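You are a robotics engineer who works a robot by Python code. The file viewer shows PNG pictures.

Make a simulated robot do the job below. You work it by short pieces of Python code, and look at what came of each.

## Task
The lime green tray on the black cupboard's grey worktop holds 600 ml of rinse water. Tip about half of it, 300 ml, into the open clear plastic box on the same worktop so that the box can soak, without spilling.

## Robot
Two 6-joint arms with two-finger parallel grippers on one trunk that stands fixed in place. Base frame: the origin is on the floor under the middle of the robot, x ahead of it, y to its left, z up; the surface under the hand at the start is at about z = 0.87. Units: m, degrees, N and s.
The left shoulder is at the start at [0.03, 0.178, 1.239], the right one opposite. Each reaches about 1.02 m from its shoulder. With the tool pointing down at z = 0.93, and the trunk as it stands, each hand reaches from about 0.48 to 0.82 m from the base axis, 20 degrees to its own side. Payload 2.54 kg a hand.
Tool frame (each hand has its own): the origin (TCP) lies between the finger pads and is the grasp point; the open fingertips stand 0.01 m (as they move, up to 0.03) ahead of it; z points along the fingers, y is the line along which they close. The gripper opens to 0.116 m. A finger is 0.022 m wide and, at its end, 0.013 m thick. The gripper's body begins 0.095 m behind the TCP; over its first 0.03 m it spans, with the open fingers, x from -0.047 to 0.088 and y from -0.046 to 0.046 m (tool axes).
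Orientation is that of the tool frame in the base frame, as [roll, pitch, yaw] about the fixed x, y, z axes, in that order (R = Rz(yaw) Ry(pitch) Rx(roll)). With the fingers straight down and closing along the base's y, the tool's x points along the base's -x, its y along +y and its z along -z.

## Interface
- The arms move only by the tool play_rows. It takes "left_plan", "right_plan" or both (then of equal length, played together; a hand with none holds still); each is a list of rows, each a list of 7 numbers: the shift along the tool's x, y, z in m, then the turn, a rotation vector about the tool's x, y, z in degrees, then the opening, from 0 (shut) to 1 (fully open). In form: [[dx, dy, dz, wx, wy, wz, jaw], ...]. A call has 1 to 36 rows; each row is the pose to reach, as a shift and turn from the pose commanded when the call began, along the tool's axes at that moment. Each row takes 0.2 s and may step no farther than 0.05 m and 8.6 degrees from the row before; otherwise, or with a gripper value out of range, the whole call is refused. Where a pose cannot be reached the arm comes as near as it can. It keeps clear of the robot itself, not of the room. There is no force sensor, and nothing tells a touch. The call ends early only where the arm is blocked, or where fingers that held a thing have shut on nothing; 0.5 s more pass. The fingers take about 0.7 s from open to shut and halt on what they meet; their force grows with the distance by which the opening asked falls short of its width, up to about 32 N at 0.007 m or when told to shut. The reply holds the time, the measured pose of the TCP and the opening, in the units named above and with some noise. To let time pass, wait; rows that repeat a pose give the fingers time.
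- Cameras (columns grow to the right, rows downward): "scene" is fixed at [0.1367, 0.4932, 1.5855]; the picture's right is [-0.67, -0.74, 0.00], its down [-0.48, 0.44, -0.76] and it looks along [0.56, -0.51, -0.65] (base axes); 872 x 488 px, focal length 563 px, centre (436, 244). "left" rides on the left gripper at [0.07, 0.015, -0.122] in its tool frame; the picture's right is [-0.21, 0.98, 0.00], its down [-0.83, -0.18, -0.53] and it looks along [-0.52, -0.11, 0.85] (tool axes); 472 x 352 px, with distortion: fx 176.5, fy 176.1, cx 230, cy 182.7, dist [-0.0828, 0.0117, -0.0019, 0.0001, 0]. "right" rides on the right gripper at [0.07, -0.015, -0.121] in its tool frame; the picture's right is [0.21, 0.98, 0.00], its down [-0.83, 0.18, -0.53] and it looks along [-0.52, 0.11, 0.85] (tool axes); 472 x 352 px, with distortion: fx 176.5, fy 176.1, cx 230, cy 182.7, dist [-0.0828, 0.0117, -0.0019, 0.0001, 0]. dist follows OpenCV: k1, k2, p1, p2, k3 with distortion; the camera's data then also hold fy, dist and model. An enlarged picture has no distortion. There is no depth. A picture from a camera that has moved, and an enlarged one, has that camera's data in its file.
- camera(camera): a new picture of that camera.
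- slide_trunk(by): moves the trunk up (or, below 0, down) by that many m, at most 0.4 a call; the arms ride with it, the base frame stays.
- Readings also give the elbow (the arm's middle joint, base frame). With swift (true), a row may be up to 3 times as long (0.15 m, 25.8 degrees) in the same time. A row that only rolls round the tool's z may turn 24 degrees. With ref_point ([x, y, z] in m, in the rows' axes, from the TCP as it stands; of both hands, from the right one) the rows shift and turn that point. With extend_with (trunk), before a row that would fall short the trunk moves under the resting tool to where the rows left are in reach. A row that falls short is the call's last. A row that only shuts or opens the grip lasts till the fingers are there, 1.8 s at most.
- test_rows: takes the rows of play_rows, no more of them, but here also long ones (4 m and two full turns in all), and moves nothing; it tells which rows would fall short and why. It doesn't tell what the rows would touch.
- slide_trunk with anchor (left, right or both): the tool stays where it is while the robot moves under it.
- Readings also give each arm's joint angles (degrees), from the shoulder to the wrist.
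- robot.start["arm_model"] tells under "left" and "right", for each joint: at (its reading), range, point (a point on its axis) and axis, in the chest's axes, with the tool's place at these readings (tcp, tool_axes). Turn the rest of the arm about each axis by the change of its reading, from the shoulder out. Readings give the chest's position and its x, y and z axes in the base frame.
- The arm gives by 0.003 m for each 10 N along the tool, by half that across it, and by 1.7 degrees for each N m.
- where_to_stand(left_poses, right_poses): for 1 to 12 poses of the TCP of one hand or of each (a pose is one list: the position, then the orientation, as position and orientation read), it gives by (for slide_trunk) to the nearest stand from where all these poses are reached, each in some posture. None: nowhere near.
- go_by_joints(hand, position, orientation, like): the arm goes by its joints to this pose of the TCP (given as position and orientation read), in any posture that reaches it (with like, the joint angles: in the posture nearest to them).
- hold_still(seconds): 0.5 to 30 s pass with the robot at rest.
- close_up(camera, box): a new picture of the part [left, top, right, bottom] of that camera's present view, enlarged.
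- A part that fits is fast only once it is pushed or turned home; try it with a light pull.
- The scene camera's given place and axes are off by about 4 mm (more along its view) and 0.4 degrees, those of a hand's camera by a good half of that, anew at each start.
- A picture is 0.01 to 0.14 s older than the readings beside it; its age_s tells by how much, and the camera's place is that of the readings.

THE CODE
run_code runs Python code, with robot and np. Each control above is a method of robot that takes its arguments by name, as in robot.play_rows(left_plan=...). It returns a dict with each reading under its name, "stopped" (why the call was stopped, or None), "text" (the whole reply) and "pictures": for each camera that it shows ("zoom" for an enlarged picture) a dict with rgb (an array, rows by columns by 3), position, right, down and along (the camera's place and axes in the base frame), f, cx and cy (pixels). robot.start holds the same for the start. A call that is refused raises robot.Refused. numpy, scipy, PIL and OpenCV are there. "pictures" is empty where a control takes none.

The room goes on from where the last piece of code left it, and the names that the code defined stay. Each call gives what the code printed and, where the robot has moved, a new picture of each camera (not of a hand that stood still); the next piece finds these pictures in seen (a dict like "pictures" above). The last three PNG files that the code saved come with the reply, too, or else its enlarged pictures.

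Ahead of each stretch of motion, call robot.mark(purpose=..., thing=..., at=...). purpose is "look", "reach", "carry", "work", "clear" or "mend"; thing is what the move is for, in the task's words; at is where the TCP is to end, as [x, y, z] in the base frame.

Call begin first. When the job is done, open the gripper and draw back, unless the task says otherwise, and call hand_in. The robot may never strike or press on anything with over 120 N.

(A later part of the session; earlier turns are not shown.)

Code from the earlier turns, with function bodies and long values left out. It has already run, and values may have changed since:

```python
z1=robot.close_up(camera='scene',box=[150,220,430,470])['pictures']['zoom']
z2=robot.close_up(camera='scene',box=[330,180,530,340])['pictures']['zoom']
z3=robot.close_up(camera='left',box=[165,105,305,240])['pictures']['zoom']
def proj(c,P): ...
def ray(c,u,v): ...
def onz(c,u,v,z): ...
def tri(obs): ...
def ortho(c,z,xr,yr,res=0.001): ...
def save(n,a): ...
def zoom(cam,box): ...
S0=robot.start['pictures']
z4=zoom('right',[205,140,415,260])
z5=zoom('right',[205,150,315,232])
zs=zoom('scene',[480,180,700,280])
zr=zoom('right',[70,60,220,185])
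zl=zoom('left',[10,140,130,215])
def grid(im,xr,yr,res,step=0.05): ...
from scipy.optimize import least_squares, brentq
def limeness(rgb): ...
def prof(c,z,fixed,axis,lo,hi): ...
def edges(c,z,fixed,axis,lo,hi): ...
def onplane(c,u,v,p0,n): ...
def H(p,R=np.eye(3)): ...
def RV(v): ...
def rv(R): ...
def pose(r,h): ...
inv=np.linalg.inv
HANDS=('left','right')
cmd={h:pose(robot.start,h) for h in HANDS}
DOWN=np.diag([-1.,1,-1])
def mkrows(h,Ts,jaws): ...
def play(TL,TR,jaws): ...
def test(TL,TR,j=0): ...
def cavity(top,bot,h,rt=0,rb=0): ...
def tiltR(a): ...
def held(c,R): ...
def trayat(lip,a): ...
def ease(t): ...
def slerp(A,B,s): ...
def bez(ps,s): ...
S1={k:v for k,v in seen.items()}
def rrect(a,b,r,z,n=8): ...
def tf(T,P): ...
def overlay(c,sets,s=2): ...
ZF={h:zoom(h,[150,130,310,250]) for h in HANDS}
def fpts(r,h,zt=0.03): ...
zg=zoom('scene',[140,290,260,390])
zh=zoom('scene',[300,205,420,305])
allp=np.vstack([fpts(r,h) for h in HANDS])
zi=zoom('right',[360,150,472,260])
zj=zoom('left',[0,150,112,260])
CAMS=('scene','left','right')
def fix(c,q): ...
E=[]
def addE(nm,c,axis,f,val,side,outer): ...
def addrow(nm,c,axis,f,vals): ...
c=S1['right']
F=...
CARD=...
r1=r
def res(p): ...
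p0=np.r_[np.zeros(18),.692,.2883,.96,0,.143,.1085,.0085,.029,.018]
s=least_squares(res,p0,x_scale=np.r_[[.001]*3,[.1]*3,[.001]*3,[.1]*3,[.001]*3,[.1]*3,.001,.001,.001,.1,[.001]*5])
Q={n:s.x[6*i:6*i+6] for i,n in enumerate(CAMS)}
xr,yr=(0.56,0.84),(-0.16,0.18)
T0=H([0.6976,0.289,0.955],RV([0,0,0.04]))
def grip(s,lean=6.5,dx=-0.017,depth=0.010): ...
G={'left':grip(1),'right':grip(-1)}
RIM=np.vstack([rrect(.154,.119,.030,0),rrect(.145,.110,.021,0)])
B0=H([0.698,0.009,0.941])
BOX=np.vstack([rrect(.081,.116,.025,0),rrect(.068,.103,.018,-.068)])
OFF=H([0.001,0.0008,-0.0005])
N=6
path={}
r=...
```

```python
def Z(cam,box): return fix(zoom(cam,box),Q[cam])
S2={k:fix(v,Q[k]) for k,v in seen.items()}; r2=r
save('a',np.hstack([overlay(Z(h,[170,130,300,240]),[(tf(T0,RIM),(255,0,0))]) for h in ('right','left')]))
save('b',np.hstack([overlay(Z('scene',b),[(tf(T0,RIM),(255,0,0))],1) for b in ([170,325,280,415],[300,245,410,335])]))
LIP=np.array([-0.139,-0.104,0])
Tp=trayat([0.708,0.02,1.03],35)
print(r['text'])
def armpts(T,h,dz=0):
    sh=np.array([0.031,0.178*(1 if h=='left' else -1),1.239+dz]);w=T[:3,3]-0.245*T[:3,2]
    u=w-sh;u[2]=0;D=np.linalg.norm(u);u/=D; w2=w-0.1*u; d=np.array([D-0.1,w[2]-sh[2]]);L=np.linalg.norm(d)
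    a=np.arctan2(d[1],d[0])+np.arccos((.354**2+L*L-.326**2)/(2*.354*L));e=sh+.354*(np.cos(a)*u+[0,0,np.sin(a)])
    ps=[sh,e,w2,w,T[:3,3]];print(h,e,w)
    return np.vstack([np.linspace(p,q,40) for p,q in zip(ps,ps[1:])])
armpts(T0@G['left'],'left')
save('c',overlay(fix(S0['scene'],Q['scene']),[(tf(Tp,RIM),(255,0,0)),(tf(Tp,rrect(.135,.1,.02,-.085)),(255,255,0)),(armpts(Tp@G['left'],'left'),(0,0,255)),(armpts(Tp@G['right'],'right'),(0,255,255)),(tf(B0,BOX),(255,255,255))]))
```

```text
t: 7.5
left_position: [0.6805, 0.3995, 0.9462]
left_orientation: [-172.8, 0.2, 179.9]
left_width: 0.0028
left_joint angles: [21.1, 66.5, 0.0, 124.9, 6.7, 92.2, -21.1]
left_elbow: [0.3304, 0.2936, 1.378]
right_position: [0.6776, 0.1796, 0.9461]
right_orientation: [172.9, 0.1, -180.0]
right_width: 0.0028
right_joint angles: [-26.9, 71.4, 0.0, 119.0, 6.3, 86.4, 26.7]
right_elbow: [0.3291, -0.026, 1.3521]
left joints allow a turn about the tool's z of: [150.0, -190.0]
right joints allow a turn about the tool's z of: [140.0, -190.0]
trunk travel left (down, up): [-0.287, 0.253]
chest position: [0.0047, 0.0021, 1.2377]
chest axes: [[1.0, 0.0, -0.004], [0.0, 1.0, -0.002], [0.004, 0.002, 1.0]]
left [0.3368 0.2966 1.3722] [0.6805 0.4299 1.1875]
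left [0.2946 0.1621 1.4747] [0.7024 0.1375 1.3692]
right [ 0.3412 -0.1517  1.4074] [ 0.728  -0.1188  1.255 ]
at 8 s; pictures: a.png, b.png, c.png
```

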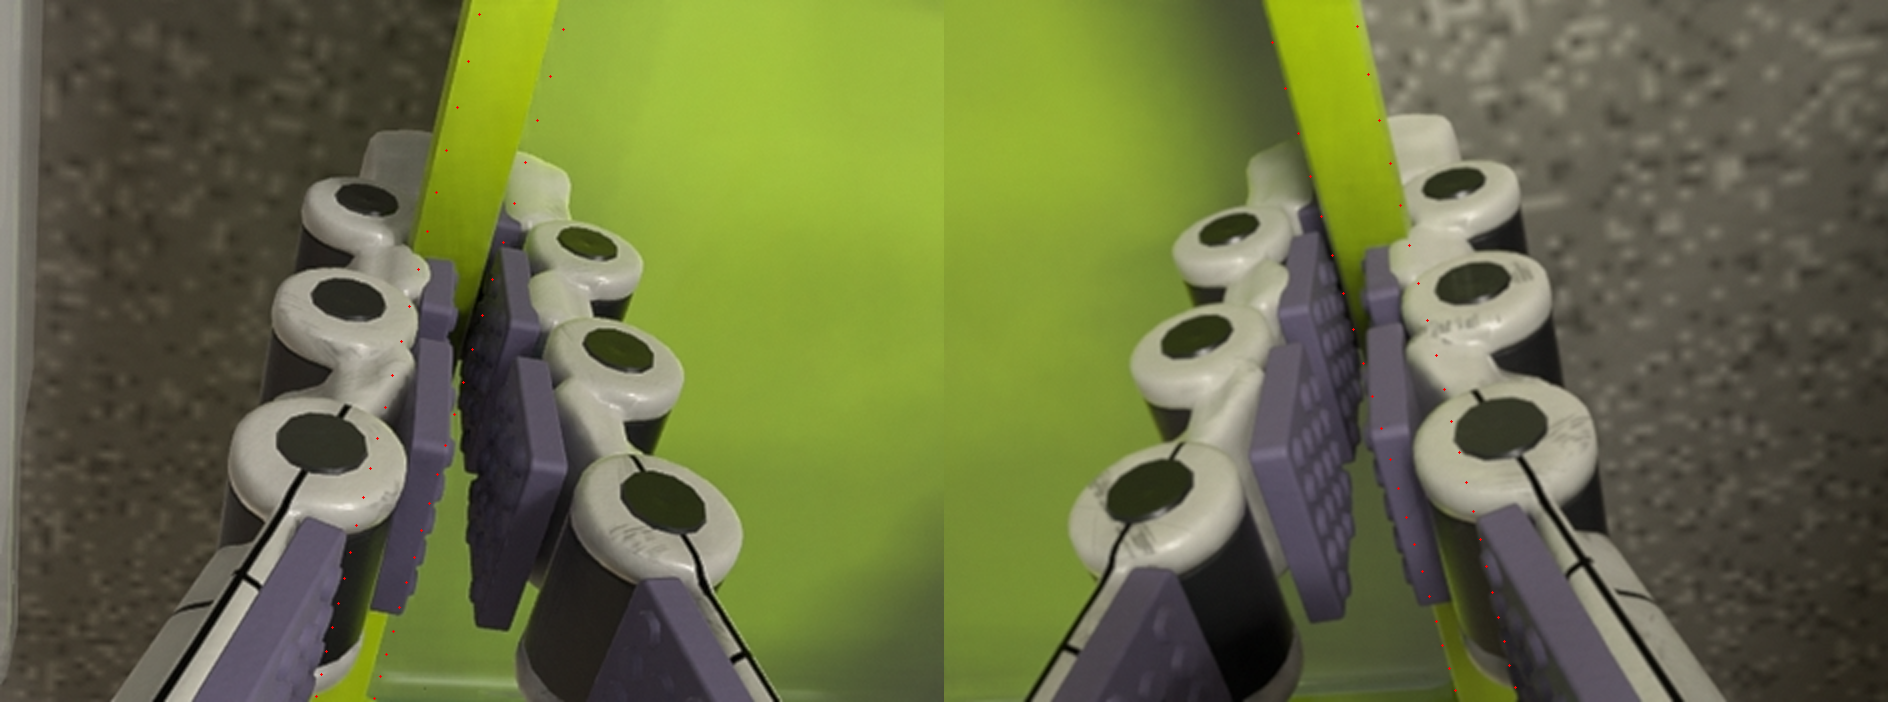

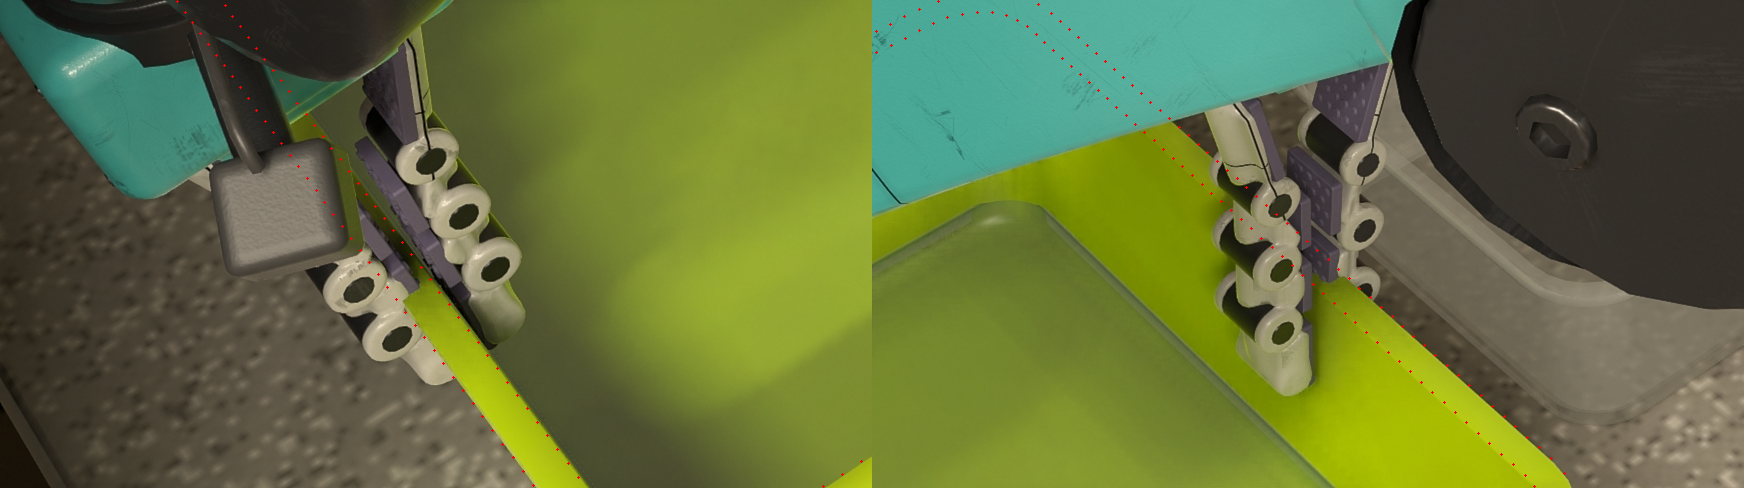

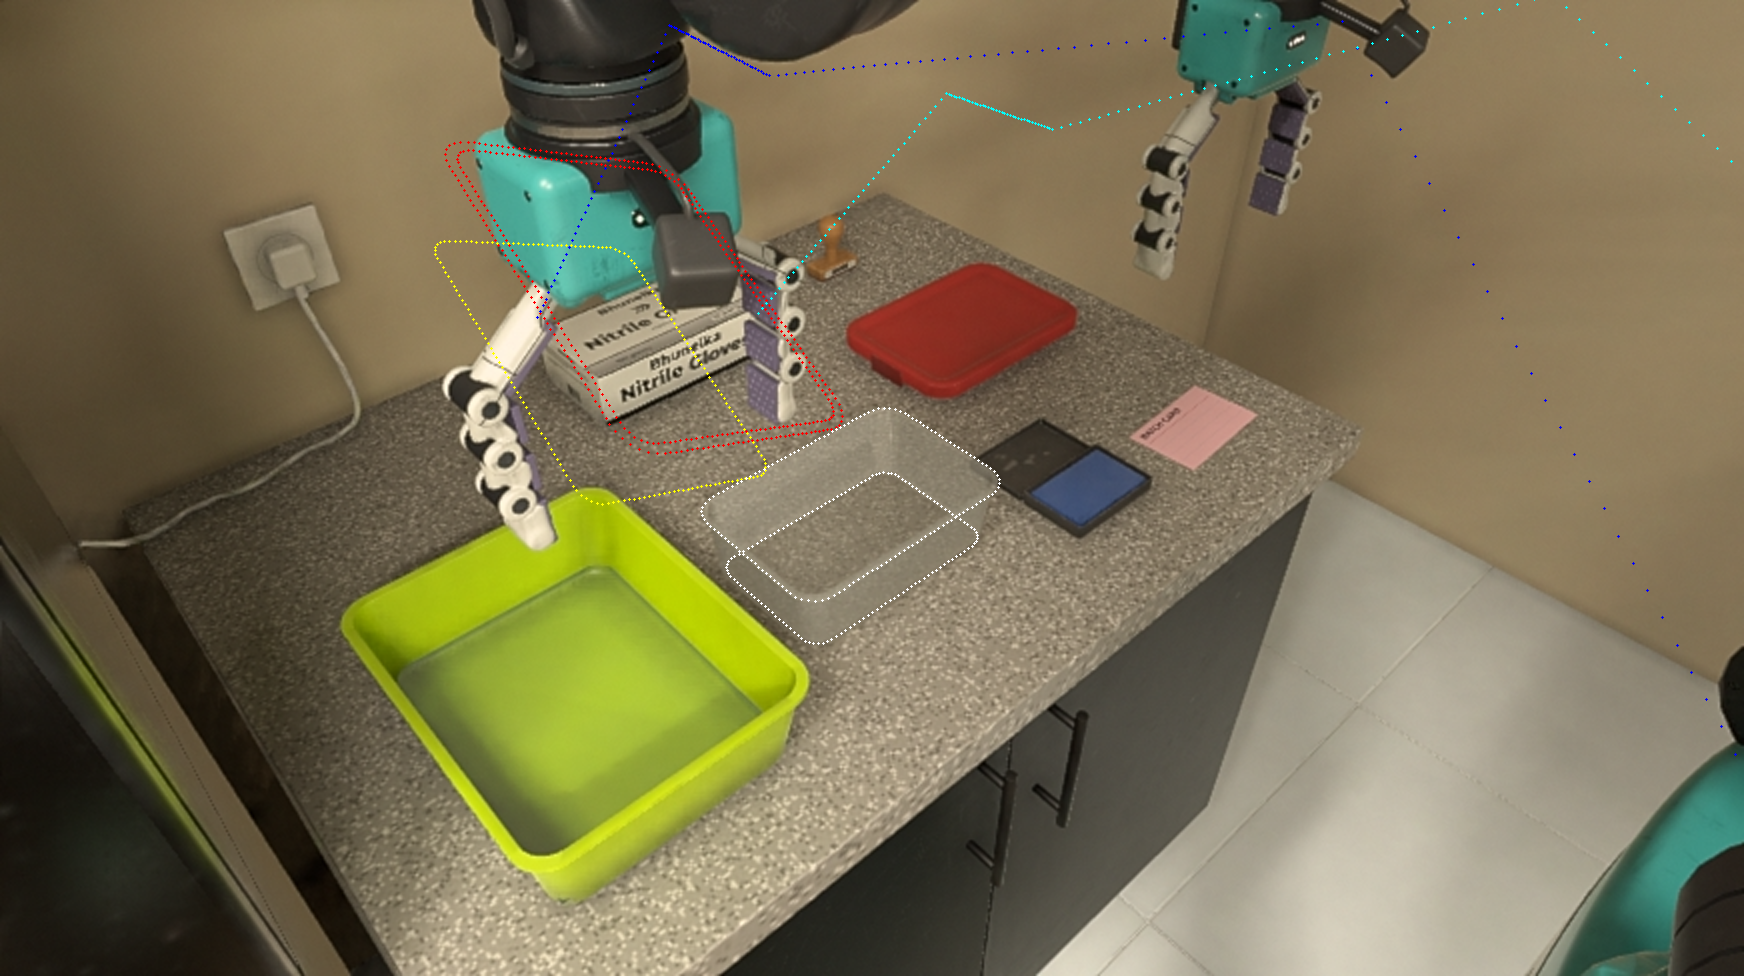

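```python
G0={h:inv(T0)@cmd[h] for h in HANDS}
G={h:inv(T0)@pose(r2,h) for h in HANDS}
def mix(A,B,s): return H(bez([A[:3,3],B[:3,3]],s),slerp(A[:3,:3],B[:3,:3],s))
N=10
Ts=[H([0,0,0.10*ease(i/N)])@T0 for i in range(1,N+1)]
path={h:[T@mix(G0[h],G[h],min(1,(i+1)/3)) for i,T in enumerate(Ts)] for h in HANDS}
robot.mark(purpose='carry',thing='lime green tray',at=[float(x) for x in (trayat([0.708,0.02,1.045],22)@G['left'])[:3,3]])
r=play(path['left'],path['right'],0.0); Tc=Ts[-1]
def traypose(r): return mix(pose(r,'left')@inv(G['left']),pose(r,'right')@inv(G['right']),0.5)
def cam(n): return fix(robot.camera(camera=n)['pictures'][n],Q[n])
Tm=traypose(r);print(Tm[:3,3],rv(Tm[:3,:3]))
save('a',np.hstack([overlay(cam(k),[(tf(Tm,RIM),(255,0,0))]) for k in ('right','left')]))
save('b',overlay(cam('scene'),[(tf(Tm,RIM),(255,0,0))]))
```

```text
t 10.0 stopped None
  left [0.6786, 0.4002, 1.0478] w 0.0028 err [-0.0019  0.0007  0.0016] [-0.1  0.5 -0.1]
  right [0.6761, 0.1802, 1.0478] w 0.0028 err [-0.0015  0.0006  0.0017] [ 0.1  0.3 -0.3]
[0.6962 0.2896 1.0567] [ 0.0012  0.4    -0.16  ]
at 10 s; pictures: scene, right, left, a.png, b.png
```

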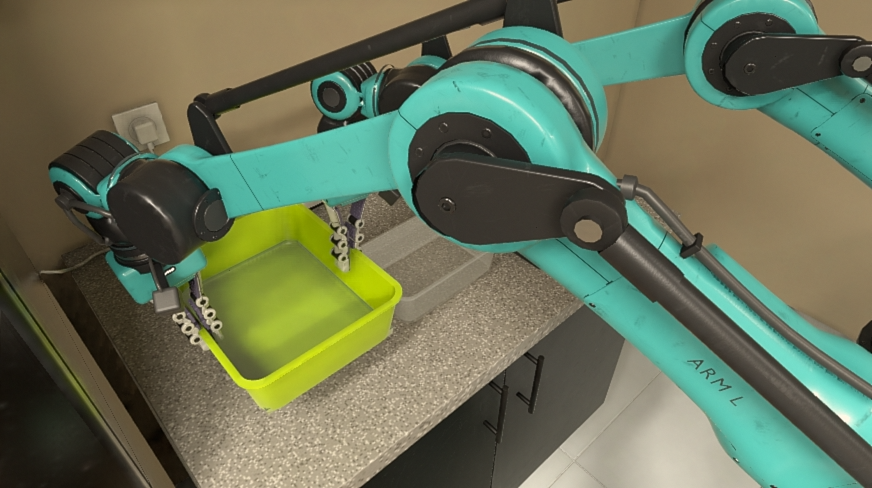

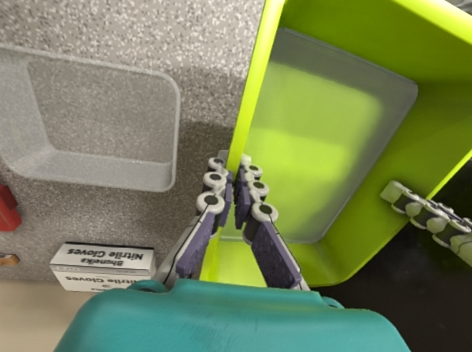

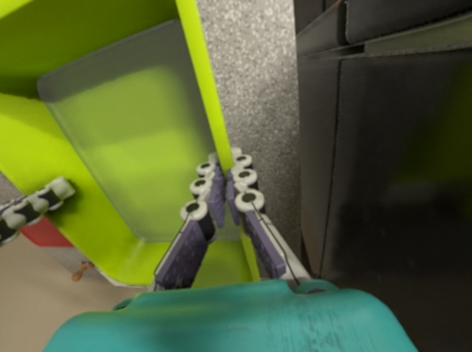

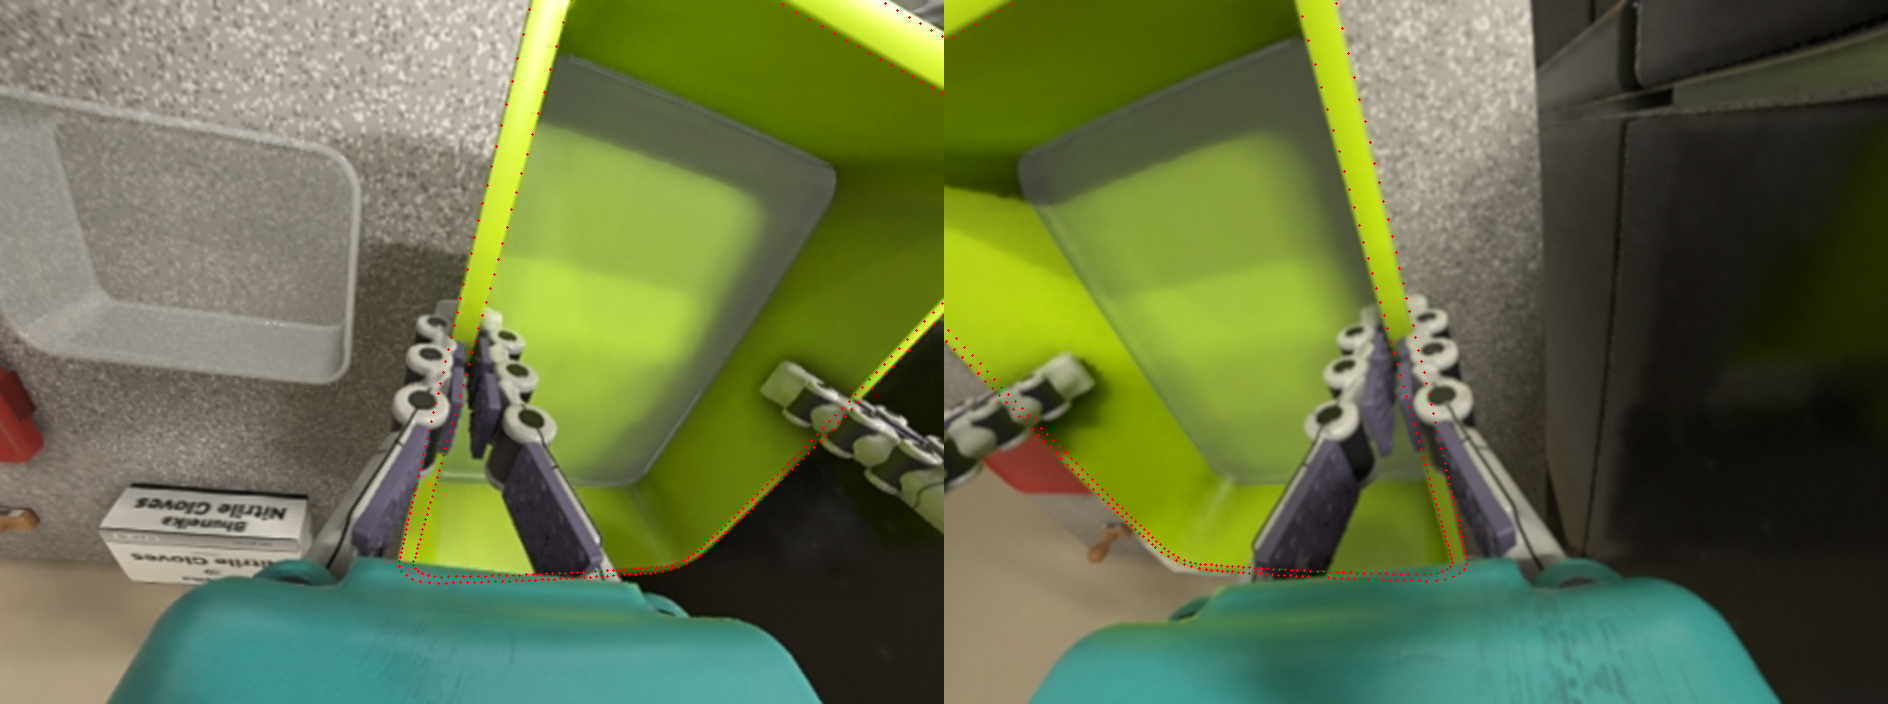

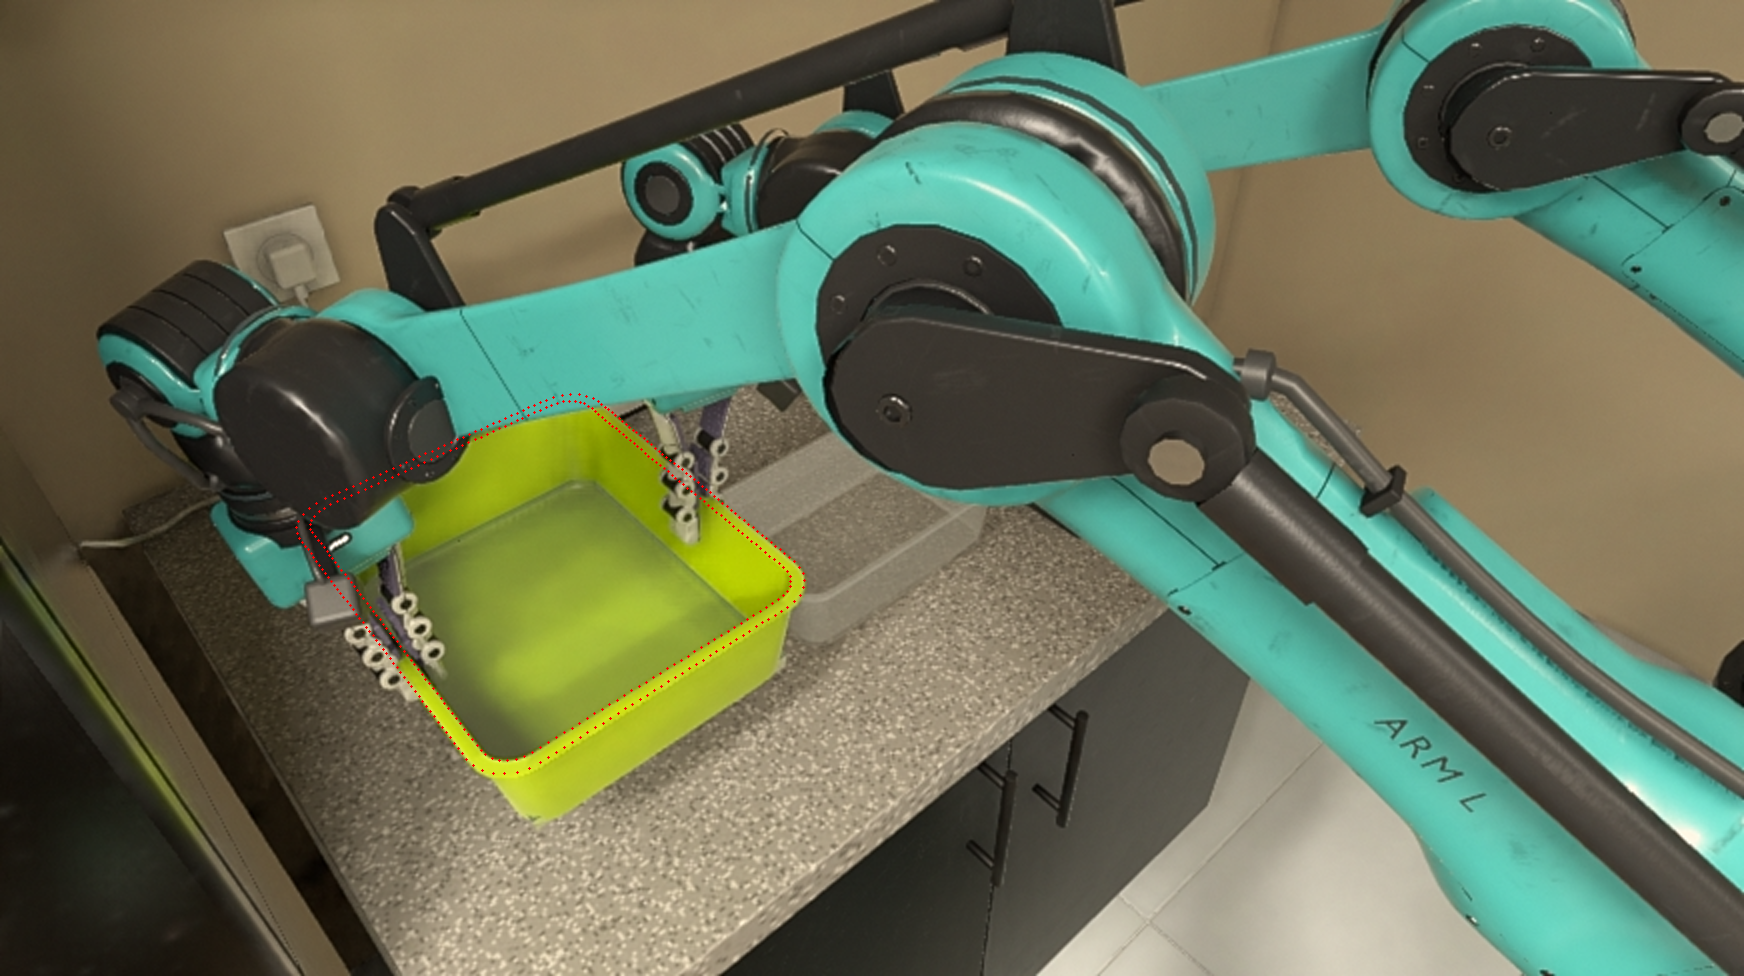

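```python
sc=fix(S0['scene'],Q['scene']);gb=onz(sc,303,211,0.87);print('glove box',gb,onplane(sc,298,187,gb,np.array([1.,0,0])))
N=28; l0=tf(Tc,LIP); l1=np.array([0.709,0.02,1.038])
cl=lambda x:min(1,max(0,x))
Ts=[]
for i in range(1,N+1):
    s=ease(cl(i/21)); u=ease(cl((i-3)/(N-3)))
    p=l0+(l1-l0)*np.array([s,s,u*u]); Ts.append(trayat(p,22*u))
BOT=rrect(.136,.101,.001,-.085)
print('lowest',min(tf(T,BOT)[:,2].min() for T in Ts),'farthest',max(tf(T,RIM)[:,0].max() for T in Ts))
path={h:[T@G[h] for T in Ts] for h in HANDS}
t=test(path['left'],path['right'])['text'];print(t)
if 'every row' in t:
    r=play(path['left'],path['right'],0.0); Tc=Ts[-1]
    Tm=traypose(r);print(tf(Tm,LIP),rv(Tm[:3,:3]))
    save('a',np.hstack([overlay(cam(k),[(tf(Tm,RIM),(255,0,0))]) for k in ('right','left')]))
    save('b',overlay(Z('scene',[200,70,560,340]),[(tf(Tm,RIM),(255,0,0))]))
```

```text
glove box [1.0211 0.07   0.87  ] [1.0211 0.0707 0.9315]
lowest 0.9609361864087187 farthest 0.9946197361948003
every row is in reach
t 16.0 stopped None
  left [0.8192, 0.2224, 1.1197] w 0.0028 err [-0.0017 -0.0023  0.0007] [-0.07  0.23 -0.1 ]
  right [0.824, 0.0123, 1.0609] w 0.0028 err [-0.0021 -0.0006  0.0011] [ 0.05  0.05 -0.39]
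[0.7067 0.019  1.0393] [ 15.5042 -15.455   -0.2234]
at 17 s; pictures: scene, right, left, a.png, b.png
```

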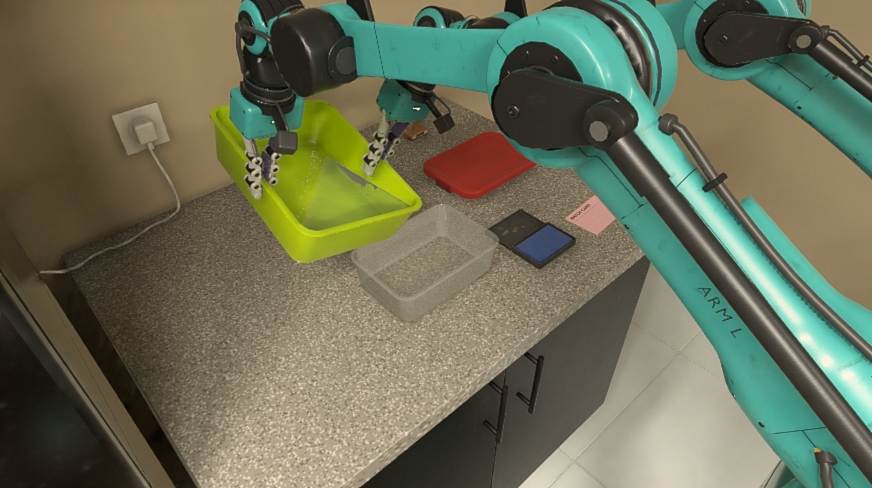

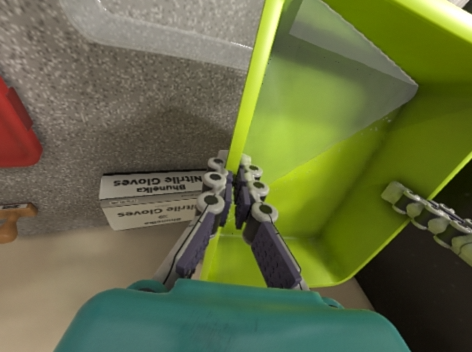

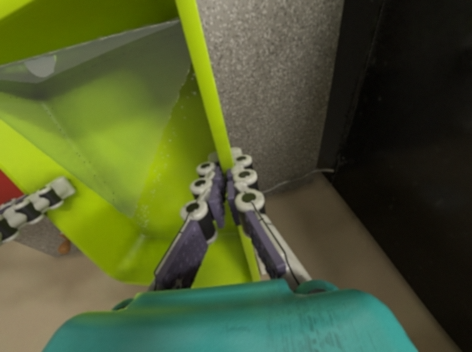

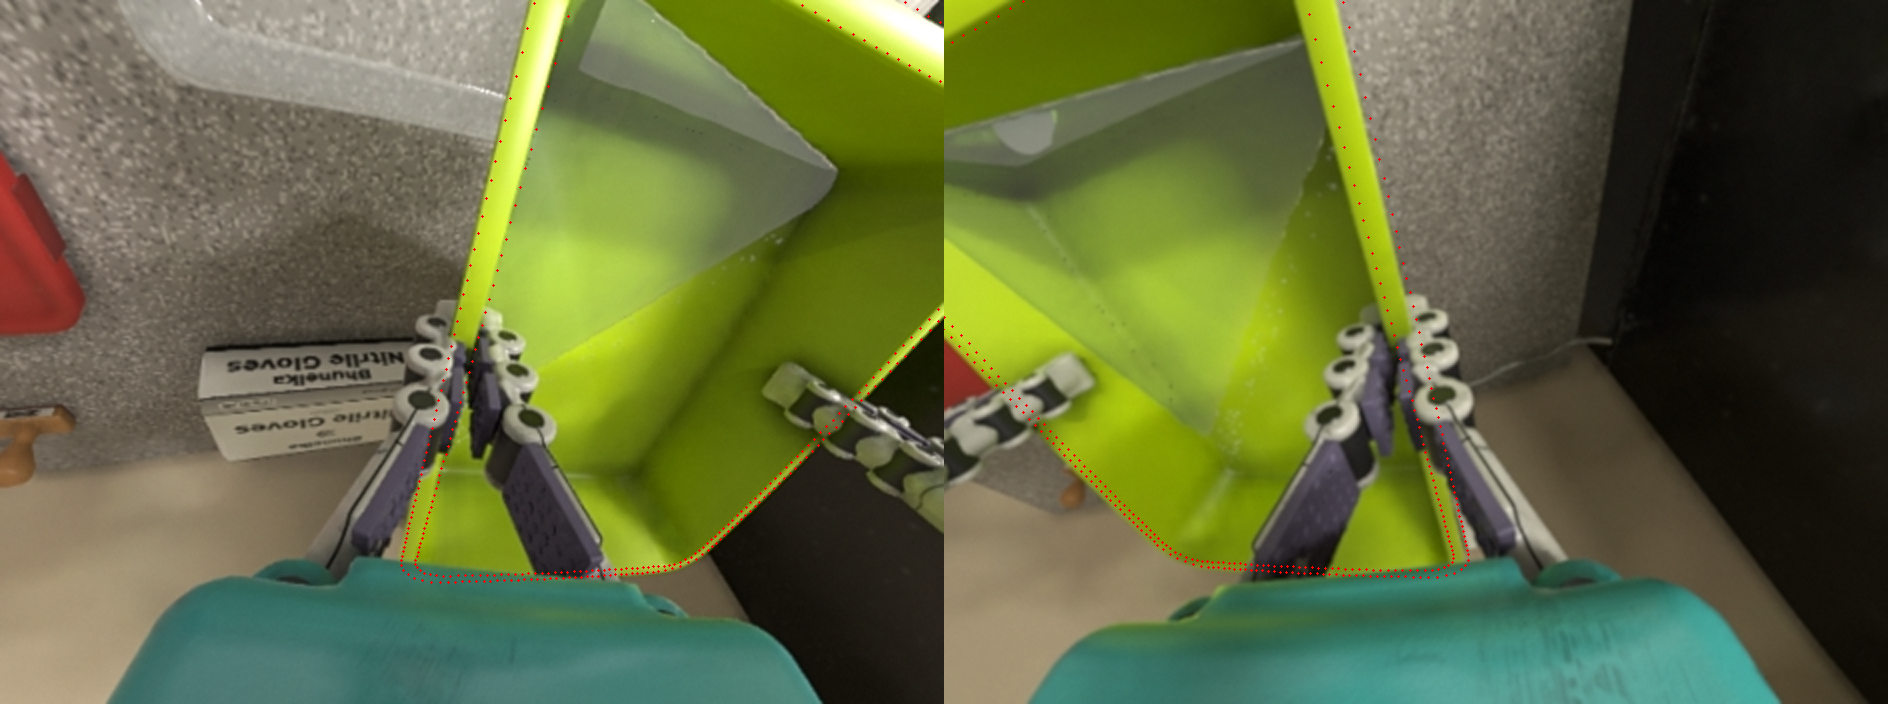

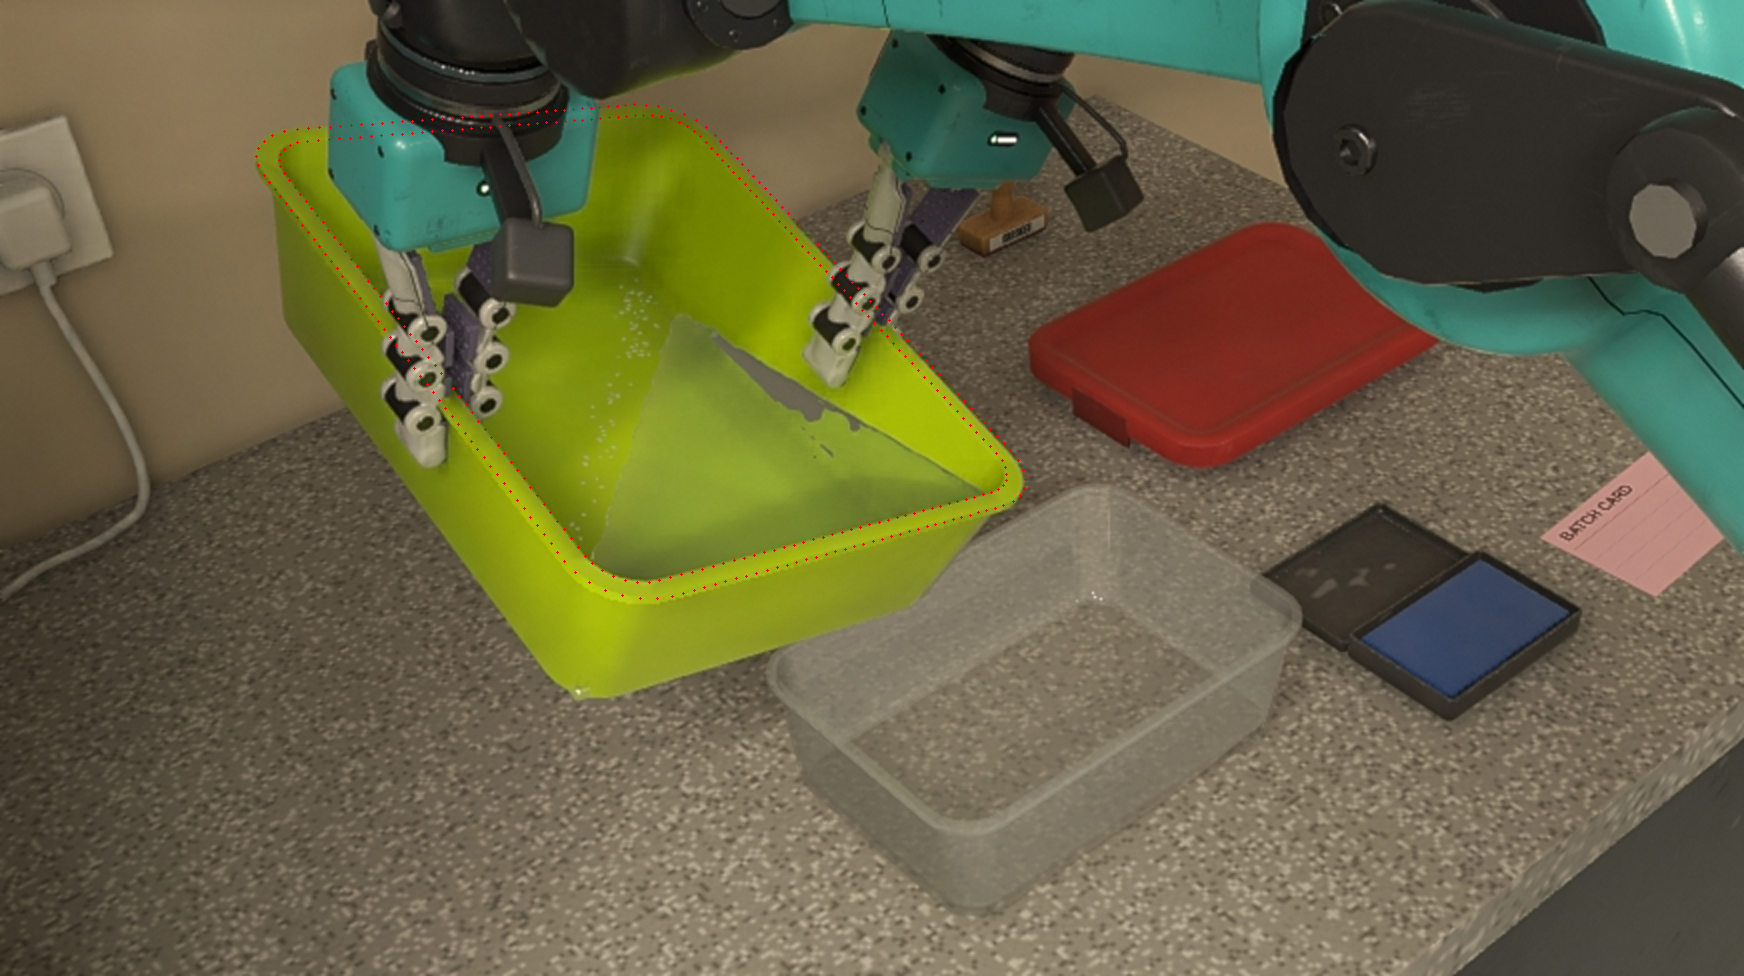

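```python
def inframe(c,T):
    d=dict(c);R=T[:3,:3];d['position']=R.T@(c['position']-T[:3,3])
    for k in ('right','down','along'): d[k]=R.T@c[k]
    return d
CAV={'taper':cavity((.145,.110),(.134,.099),.082),'straight':cavity((.135,.10),(.135,.10),.082),'round':cavity((.145,.110),(.134,.099),.082,.021,.018)}
def level(c,R,V):
    hh=c['P']@R[2];o=np.argsort(hh);return np.interp(V,np.cumsum(c['w'][o]),hh[o])
def wline(R,V,c=CAV['taper']):
    up=R[2];L=level(c,R,V);P=[]
    for y in np.arange(-.099,.099,.004):
        x=(L-up[1]*y+up[2]*.082)/up[0]
        if x>-.134: P.append([x,y,-.082])
    for z in np.arange(-.082,0.005,.002):
        k=(z+.082)/.082*.011
        y=-.099-k;P.append([(L-up[1]*y-up[2]*z)/up[0],y,z])
        x=-.134-k;y=(L-up[0]*x-up[2]*z)/up[1]
        if y<.1: P.append([x,y,z])
    return np.array(P)
def survey(r,V):
    Tm=traypose(r);R=Tm[:3,:3];print('tilt',np.degrees(np.arccos(R[2,2])),R[2],'lip',tf(Tm,LIP),{k:round(held(c,R)) for k,c in CAV.items()})
    cs={'scene':Z('scene',[270,125,440,270]),'left':Z('left',[0,0,230,240]),'right':Z('right',[230,0,440,200])}
    W=tf(Tm,wline(R,V))
    save('a',np.hstack([overlay(cs[k],[(W,(255,0,0))]) for k in ('right','left')]))
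    save('b',overlay(Z('scene',[270,125,530,335]),[(W,(255,0,0))]))
    xr,yr=(-.16,.15),(-.125,.125)
    save('c',np.hstack([grid(ortho(inframe(c,Tm),-.082,xr,yr,0.0005),xr,yr,0.0005) for c in cs.values()]))
    return Tm,cs
Tm22,cs22=survey(r,600); r22=r
print(wline(Tm22[:3,:3],600)[:50:8])
for a in (26,27,28,30,32,33,34,35,36,37,38,39): print(a,{k:round(held(c,tiltR(a))) for k,c in CAV.items()})
```

```text
tilt 21.891458117110062 [0.2627 0.2646 0.9279] lip [0.7067 0.019  1.0393] {'taper': 956, 'straight': 1106, 'round': 1079}
[[ 0.094  -0.099  -0.082 ]
 [ 0.0618 -0.067  -0.082 ]
 [ 0.0295 -0.035  -0.082 ]
 [-0.0027 -0.003  -0.082 ]
 [-0.0349  0.029  -0.082 ]
 [-0.0671  0.061  -0.082 ]
 [-0.0994  0.093  -0.082 ]]
26 {'taper': 636, 'straight': 769, 'round': 742}
27 {'taper': 578, 'straight': 707, 'round': 680}
28 {'taper': 525, 'straight': 650, 'round': 624}
30 {'taper': 437, 'straight': 551, 'round': 527}
32 {'taper': 366, 'straight': 471, 'round': 448}
33 {'taper': 335, 'straight': 436, 'round': 414}
34 {'taper': 307, 'straight': 404, 'round': 382}
35 {'taper': 282, 'straight': 375, 'round': 354}
36 {'taper': 259, 'straight': 348, 'round': 328}
37 {'taper': 238, 'straight': 324, 'round': 304}
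38 {'taper': 218, 'straight': 301, 'round': 282}
39 {'taper': 201, 'straight': 280, 'round': 261}
at 17 s; pictures: a.png, b.png, c.png
```

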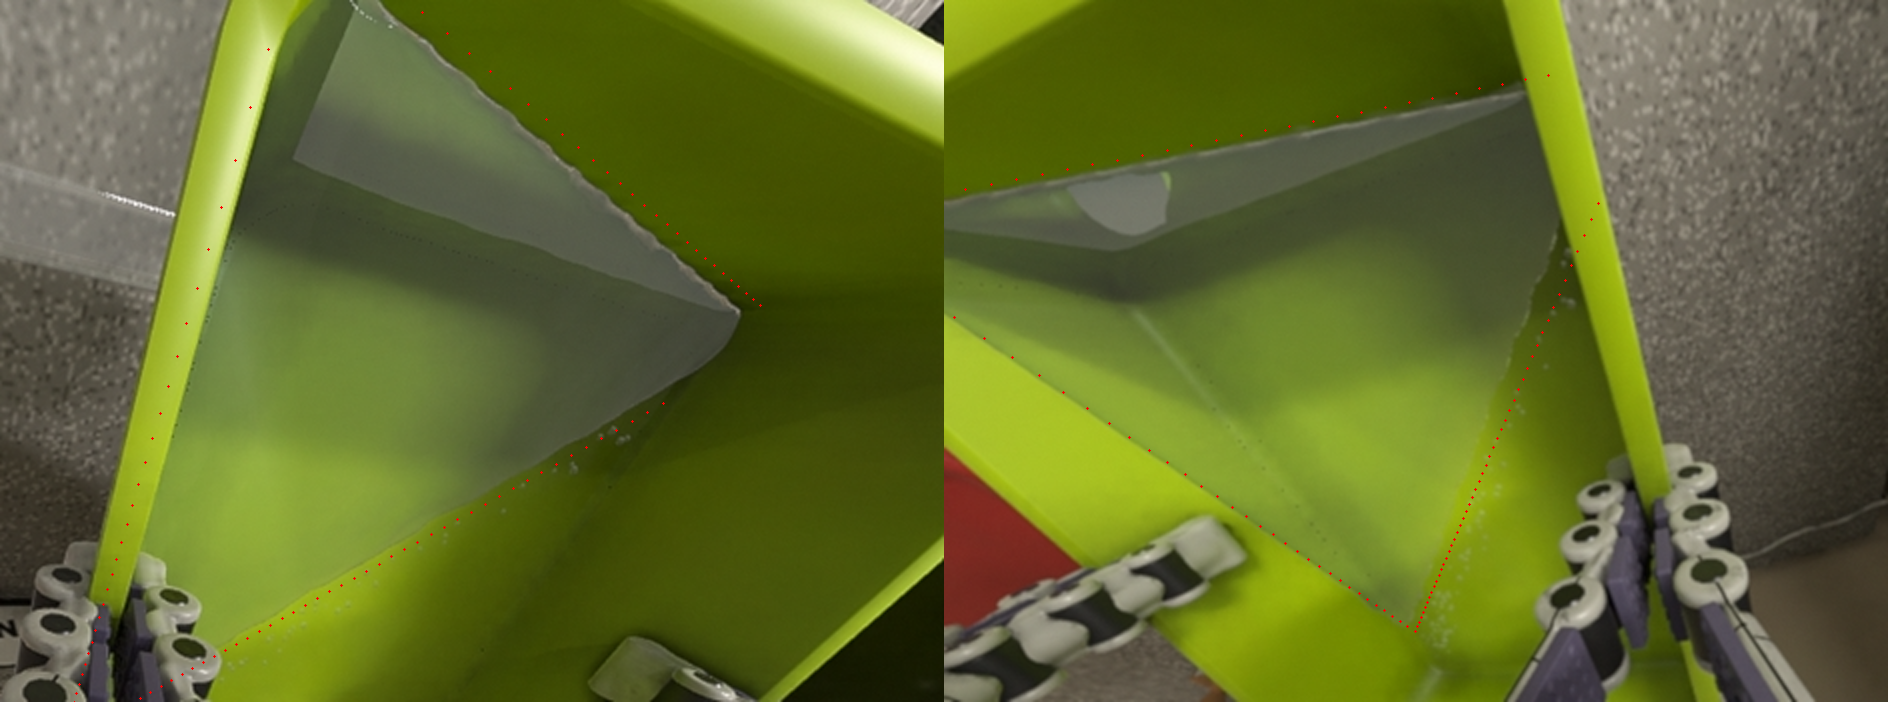

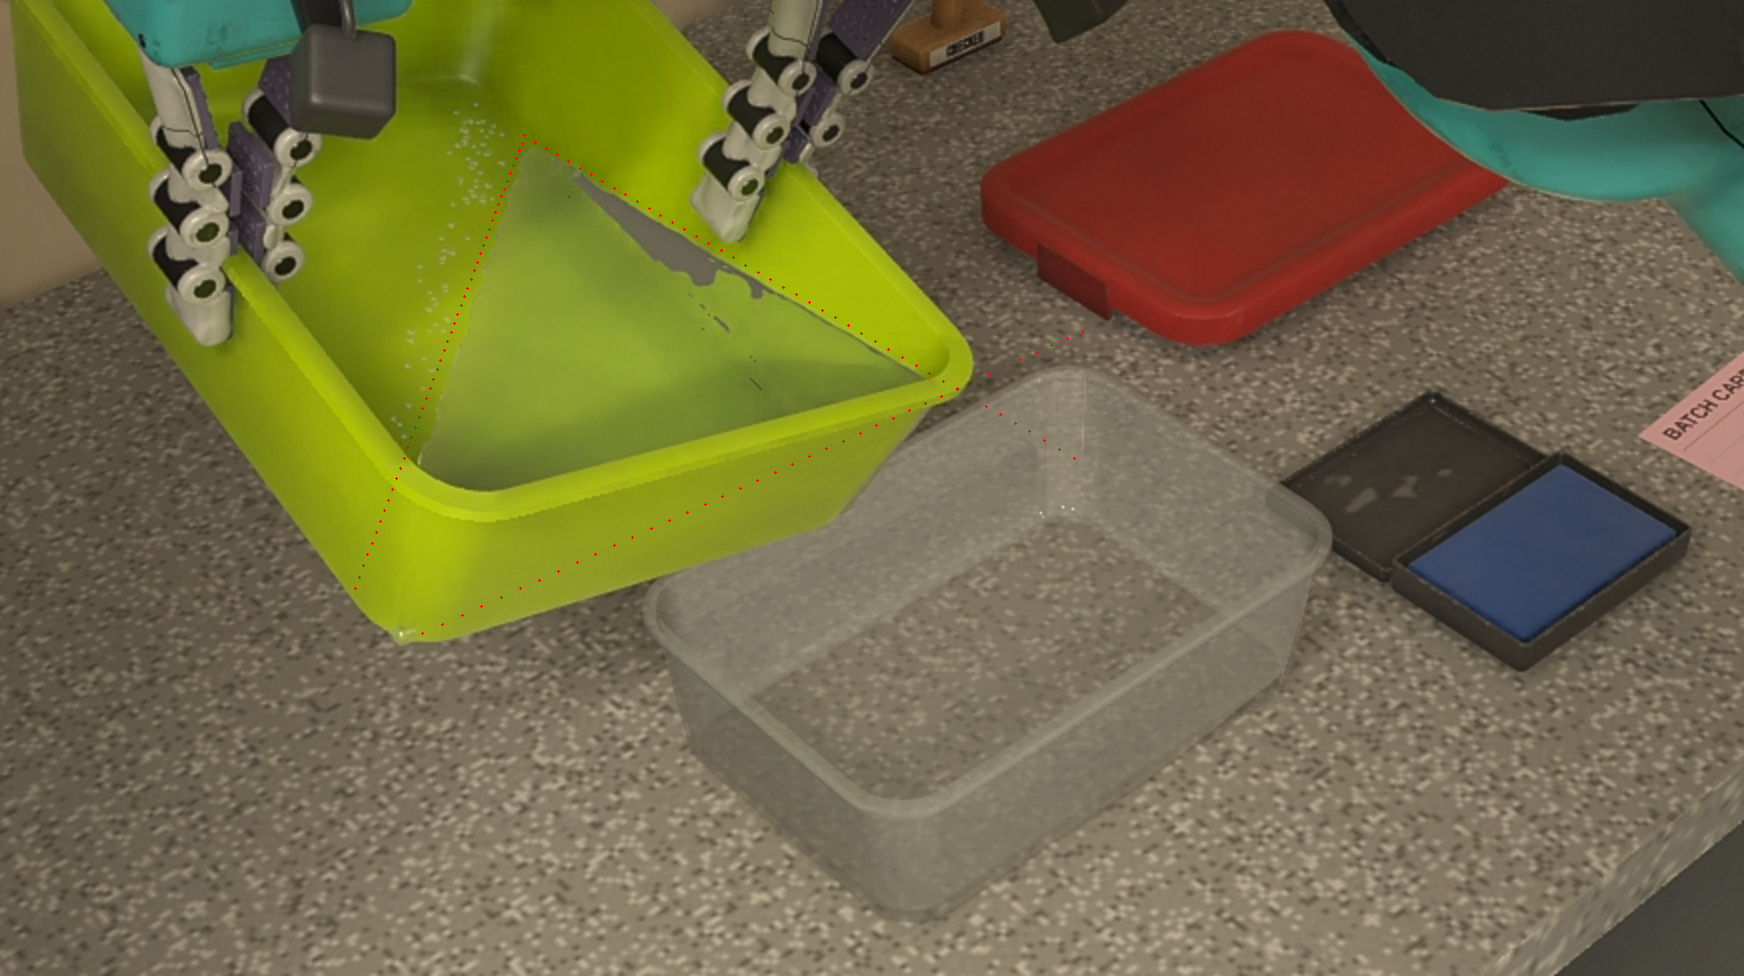

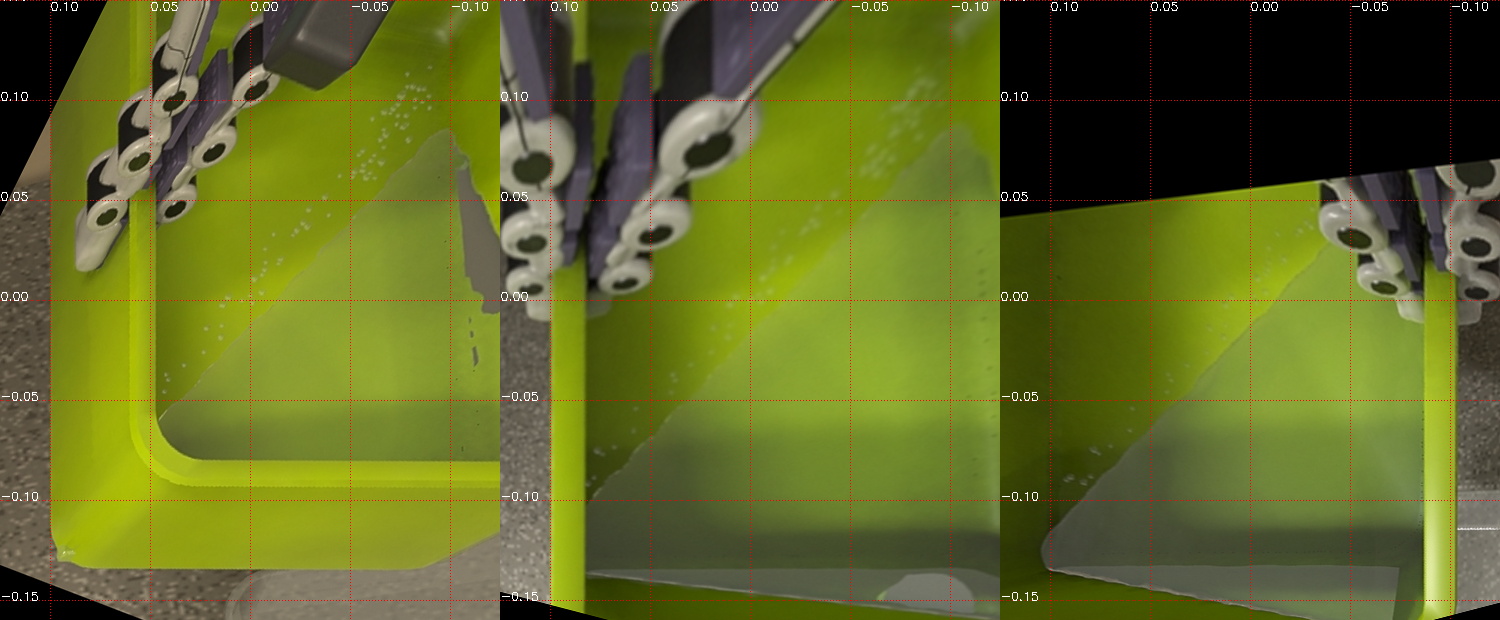

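```python
from scipy.interpolate import PchipInterpolator as PC
ang=PC([-1,0,4,9,33,36,37],[22,22,23.8,26.3,32.5,33,33])
lipz=PC([22,26.5,33,42],[1.038,1.023,1.015,1.008])
def pourT(a): return trayat([0.709,0.02,float(lipz(a))],float(a))
Ts=[pourT(ang(i)) for i in range(1,37)]
rimB=tf(B0,rrect(.081,.116,.025,0))
print('clearance',min(np.linalg.norm(tf(T,BOT)[:,None]-rimB[None],axis=2).min() for T in Ts+[pourT(40)]))
path={h:[T@G[h] for T in Ts] for h in HANDS}
t=test(path['left'],path['right'])['text'];print(t)
if 'every row' in t:
    robot.mark(purpose='work',thing='rinse water from the lime green tray into the clear plastic box',at=[float(x) for x in (pourT(36)@G['left'])[:3,3]])
    r=play(path['left'],path['right'],0.0); Tc=Ts[-1]
    Tm,cs=survey(r,400)
```

```text
clearance 0.018168497587006793
every row is in reach
t 24.7 stopped None
  left [0.8066, 0.2092, 1.1382] w 0.0028 err [-0.0005 -0.0016  0.001 ] [ 0.    0.39 -0.01]
  right [0.8214, 0.0093, 1.0523] w 0.0028 err [-0.0008  0.0003  0.001 ] [0.14 0.33 0.2 ]
tilt 32.79485398169346 [0.3795 0.3865 0.8406] lip [0.7078 0.0192 1.0167] {'taper': 341, 'straight': 443, 'round': 420}
at 29 s; pictures: scene, right, left, a.png, b.png, c.png
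```

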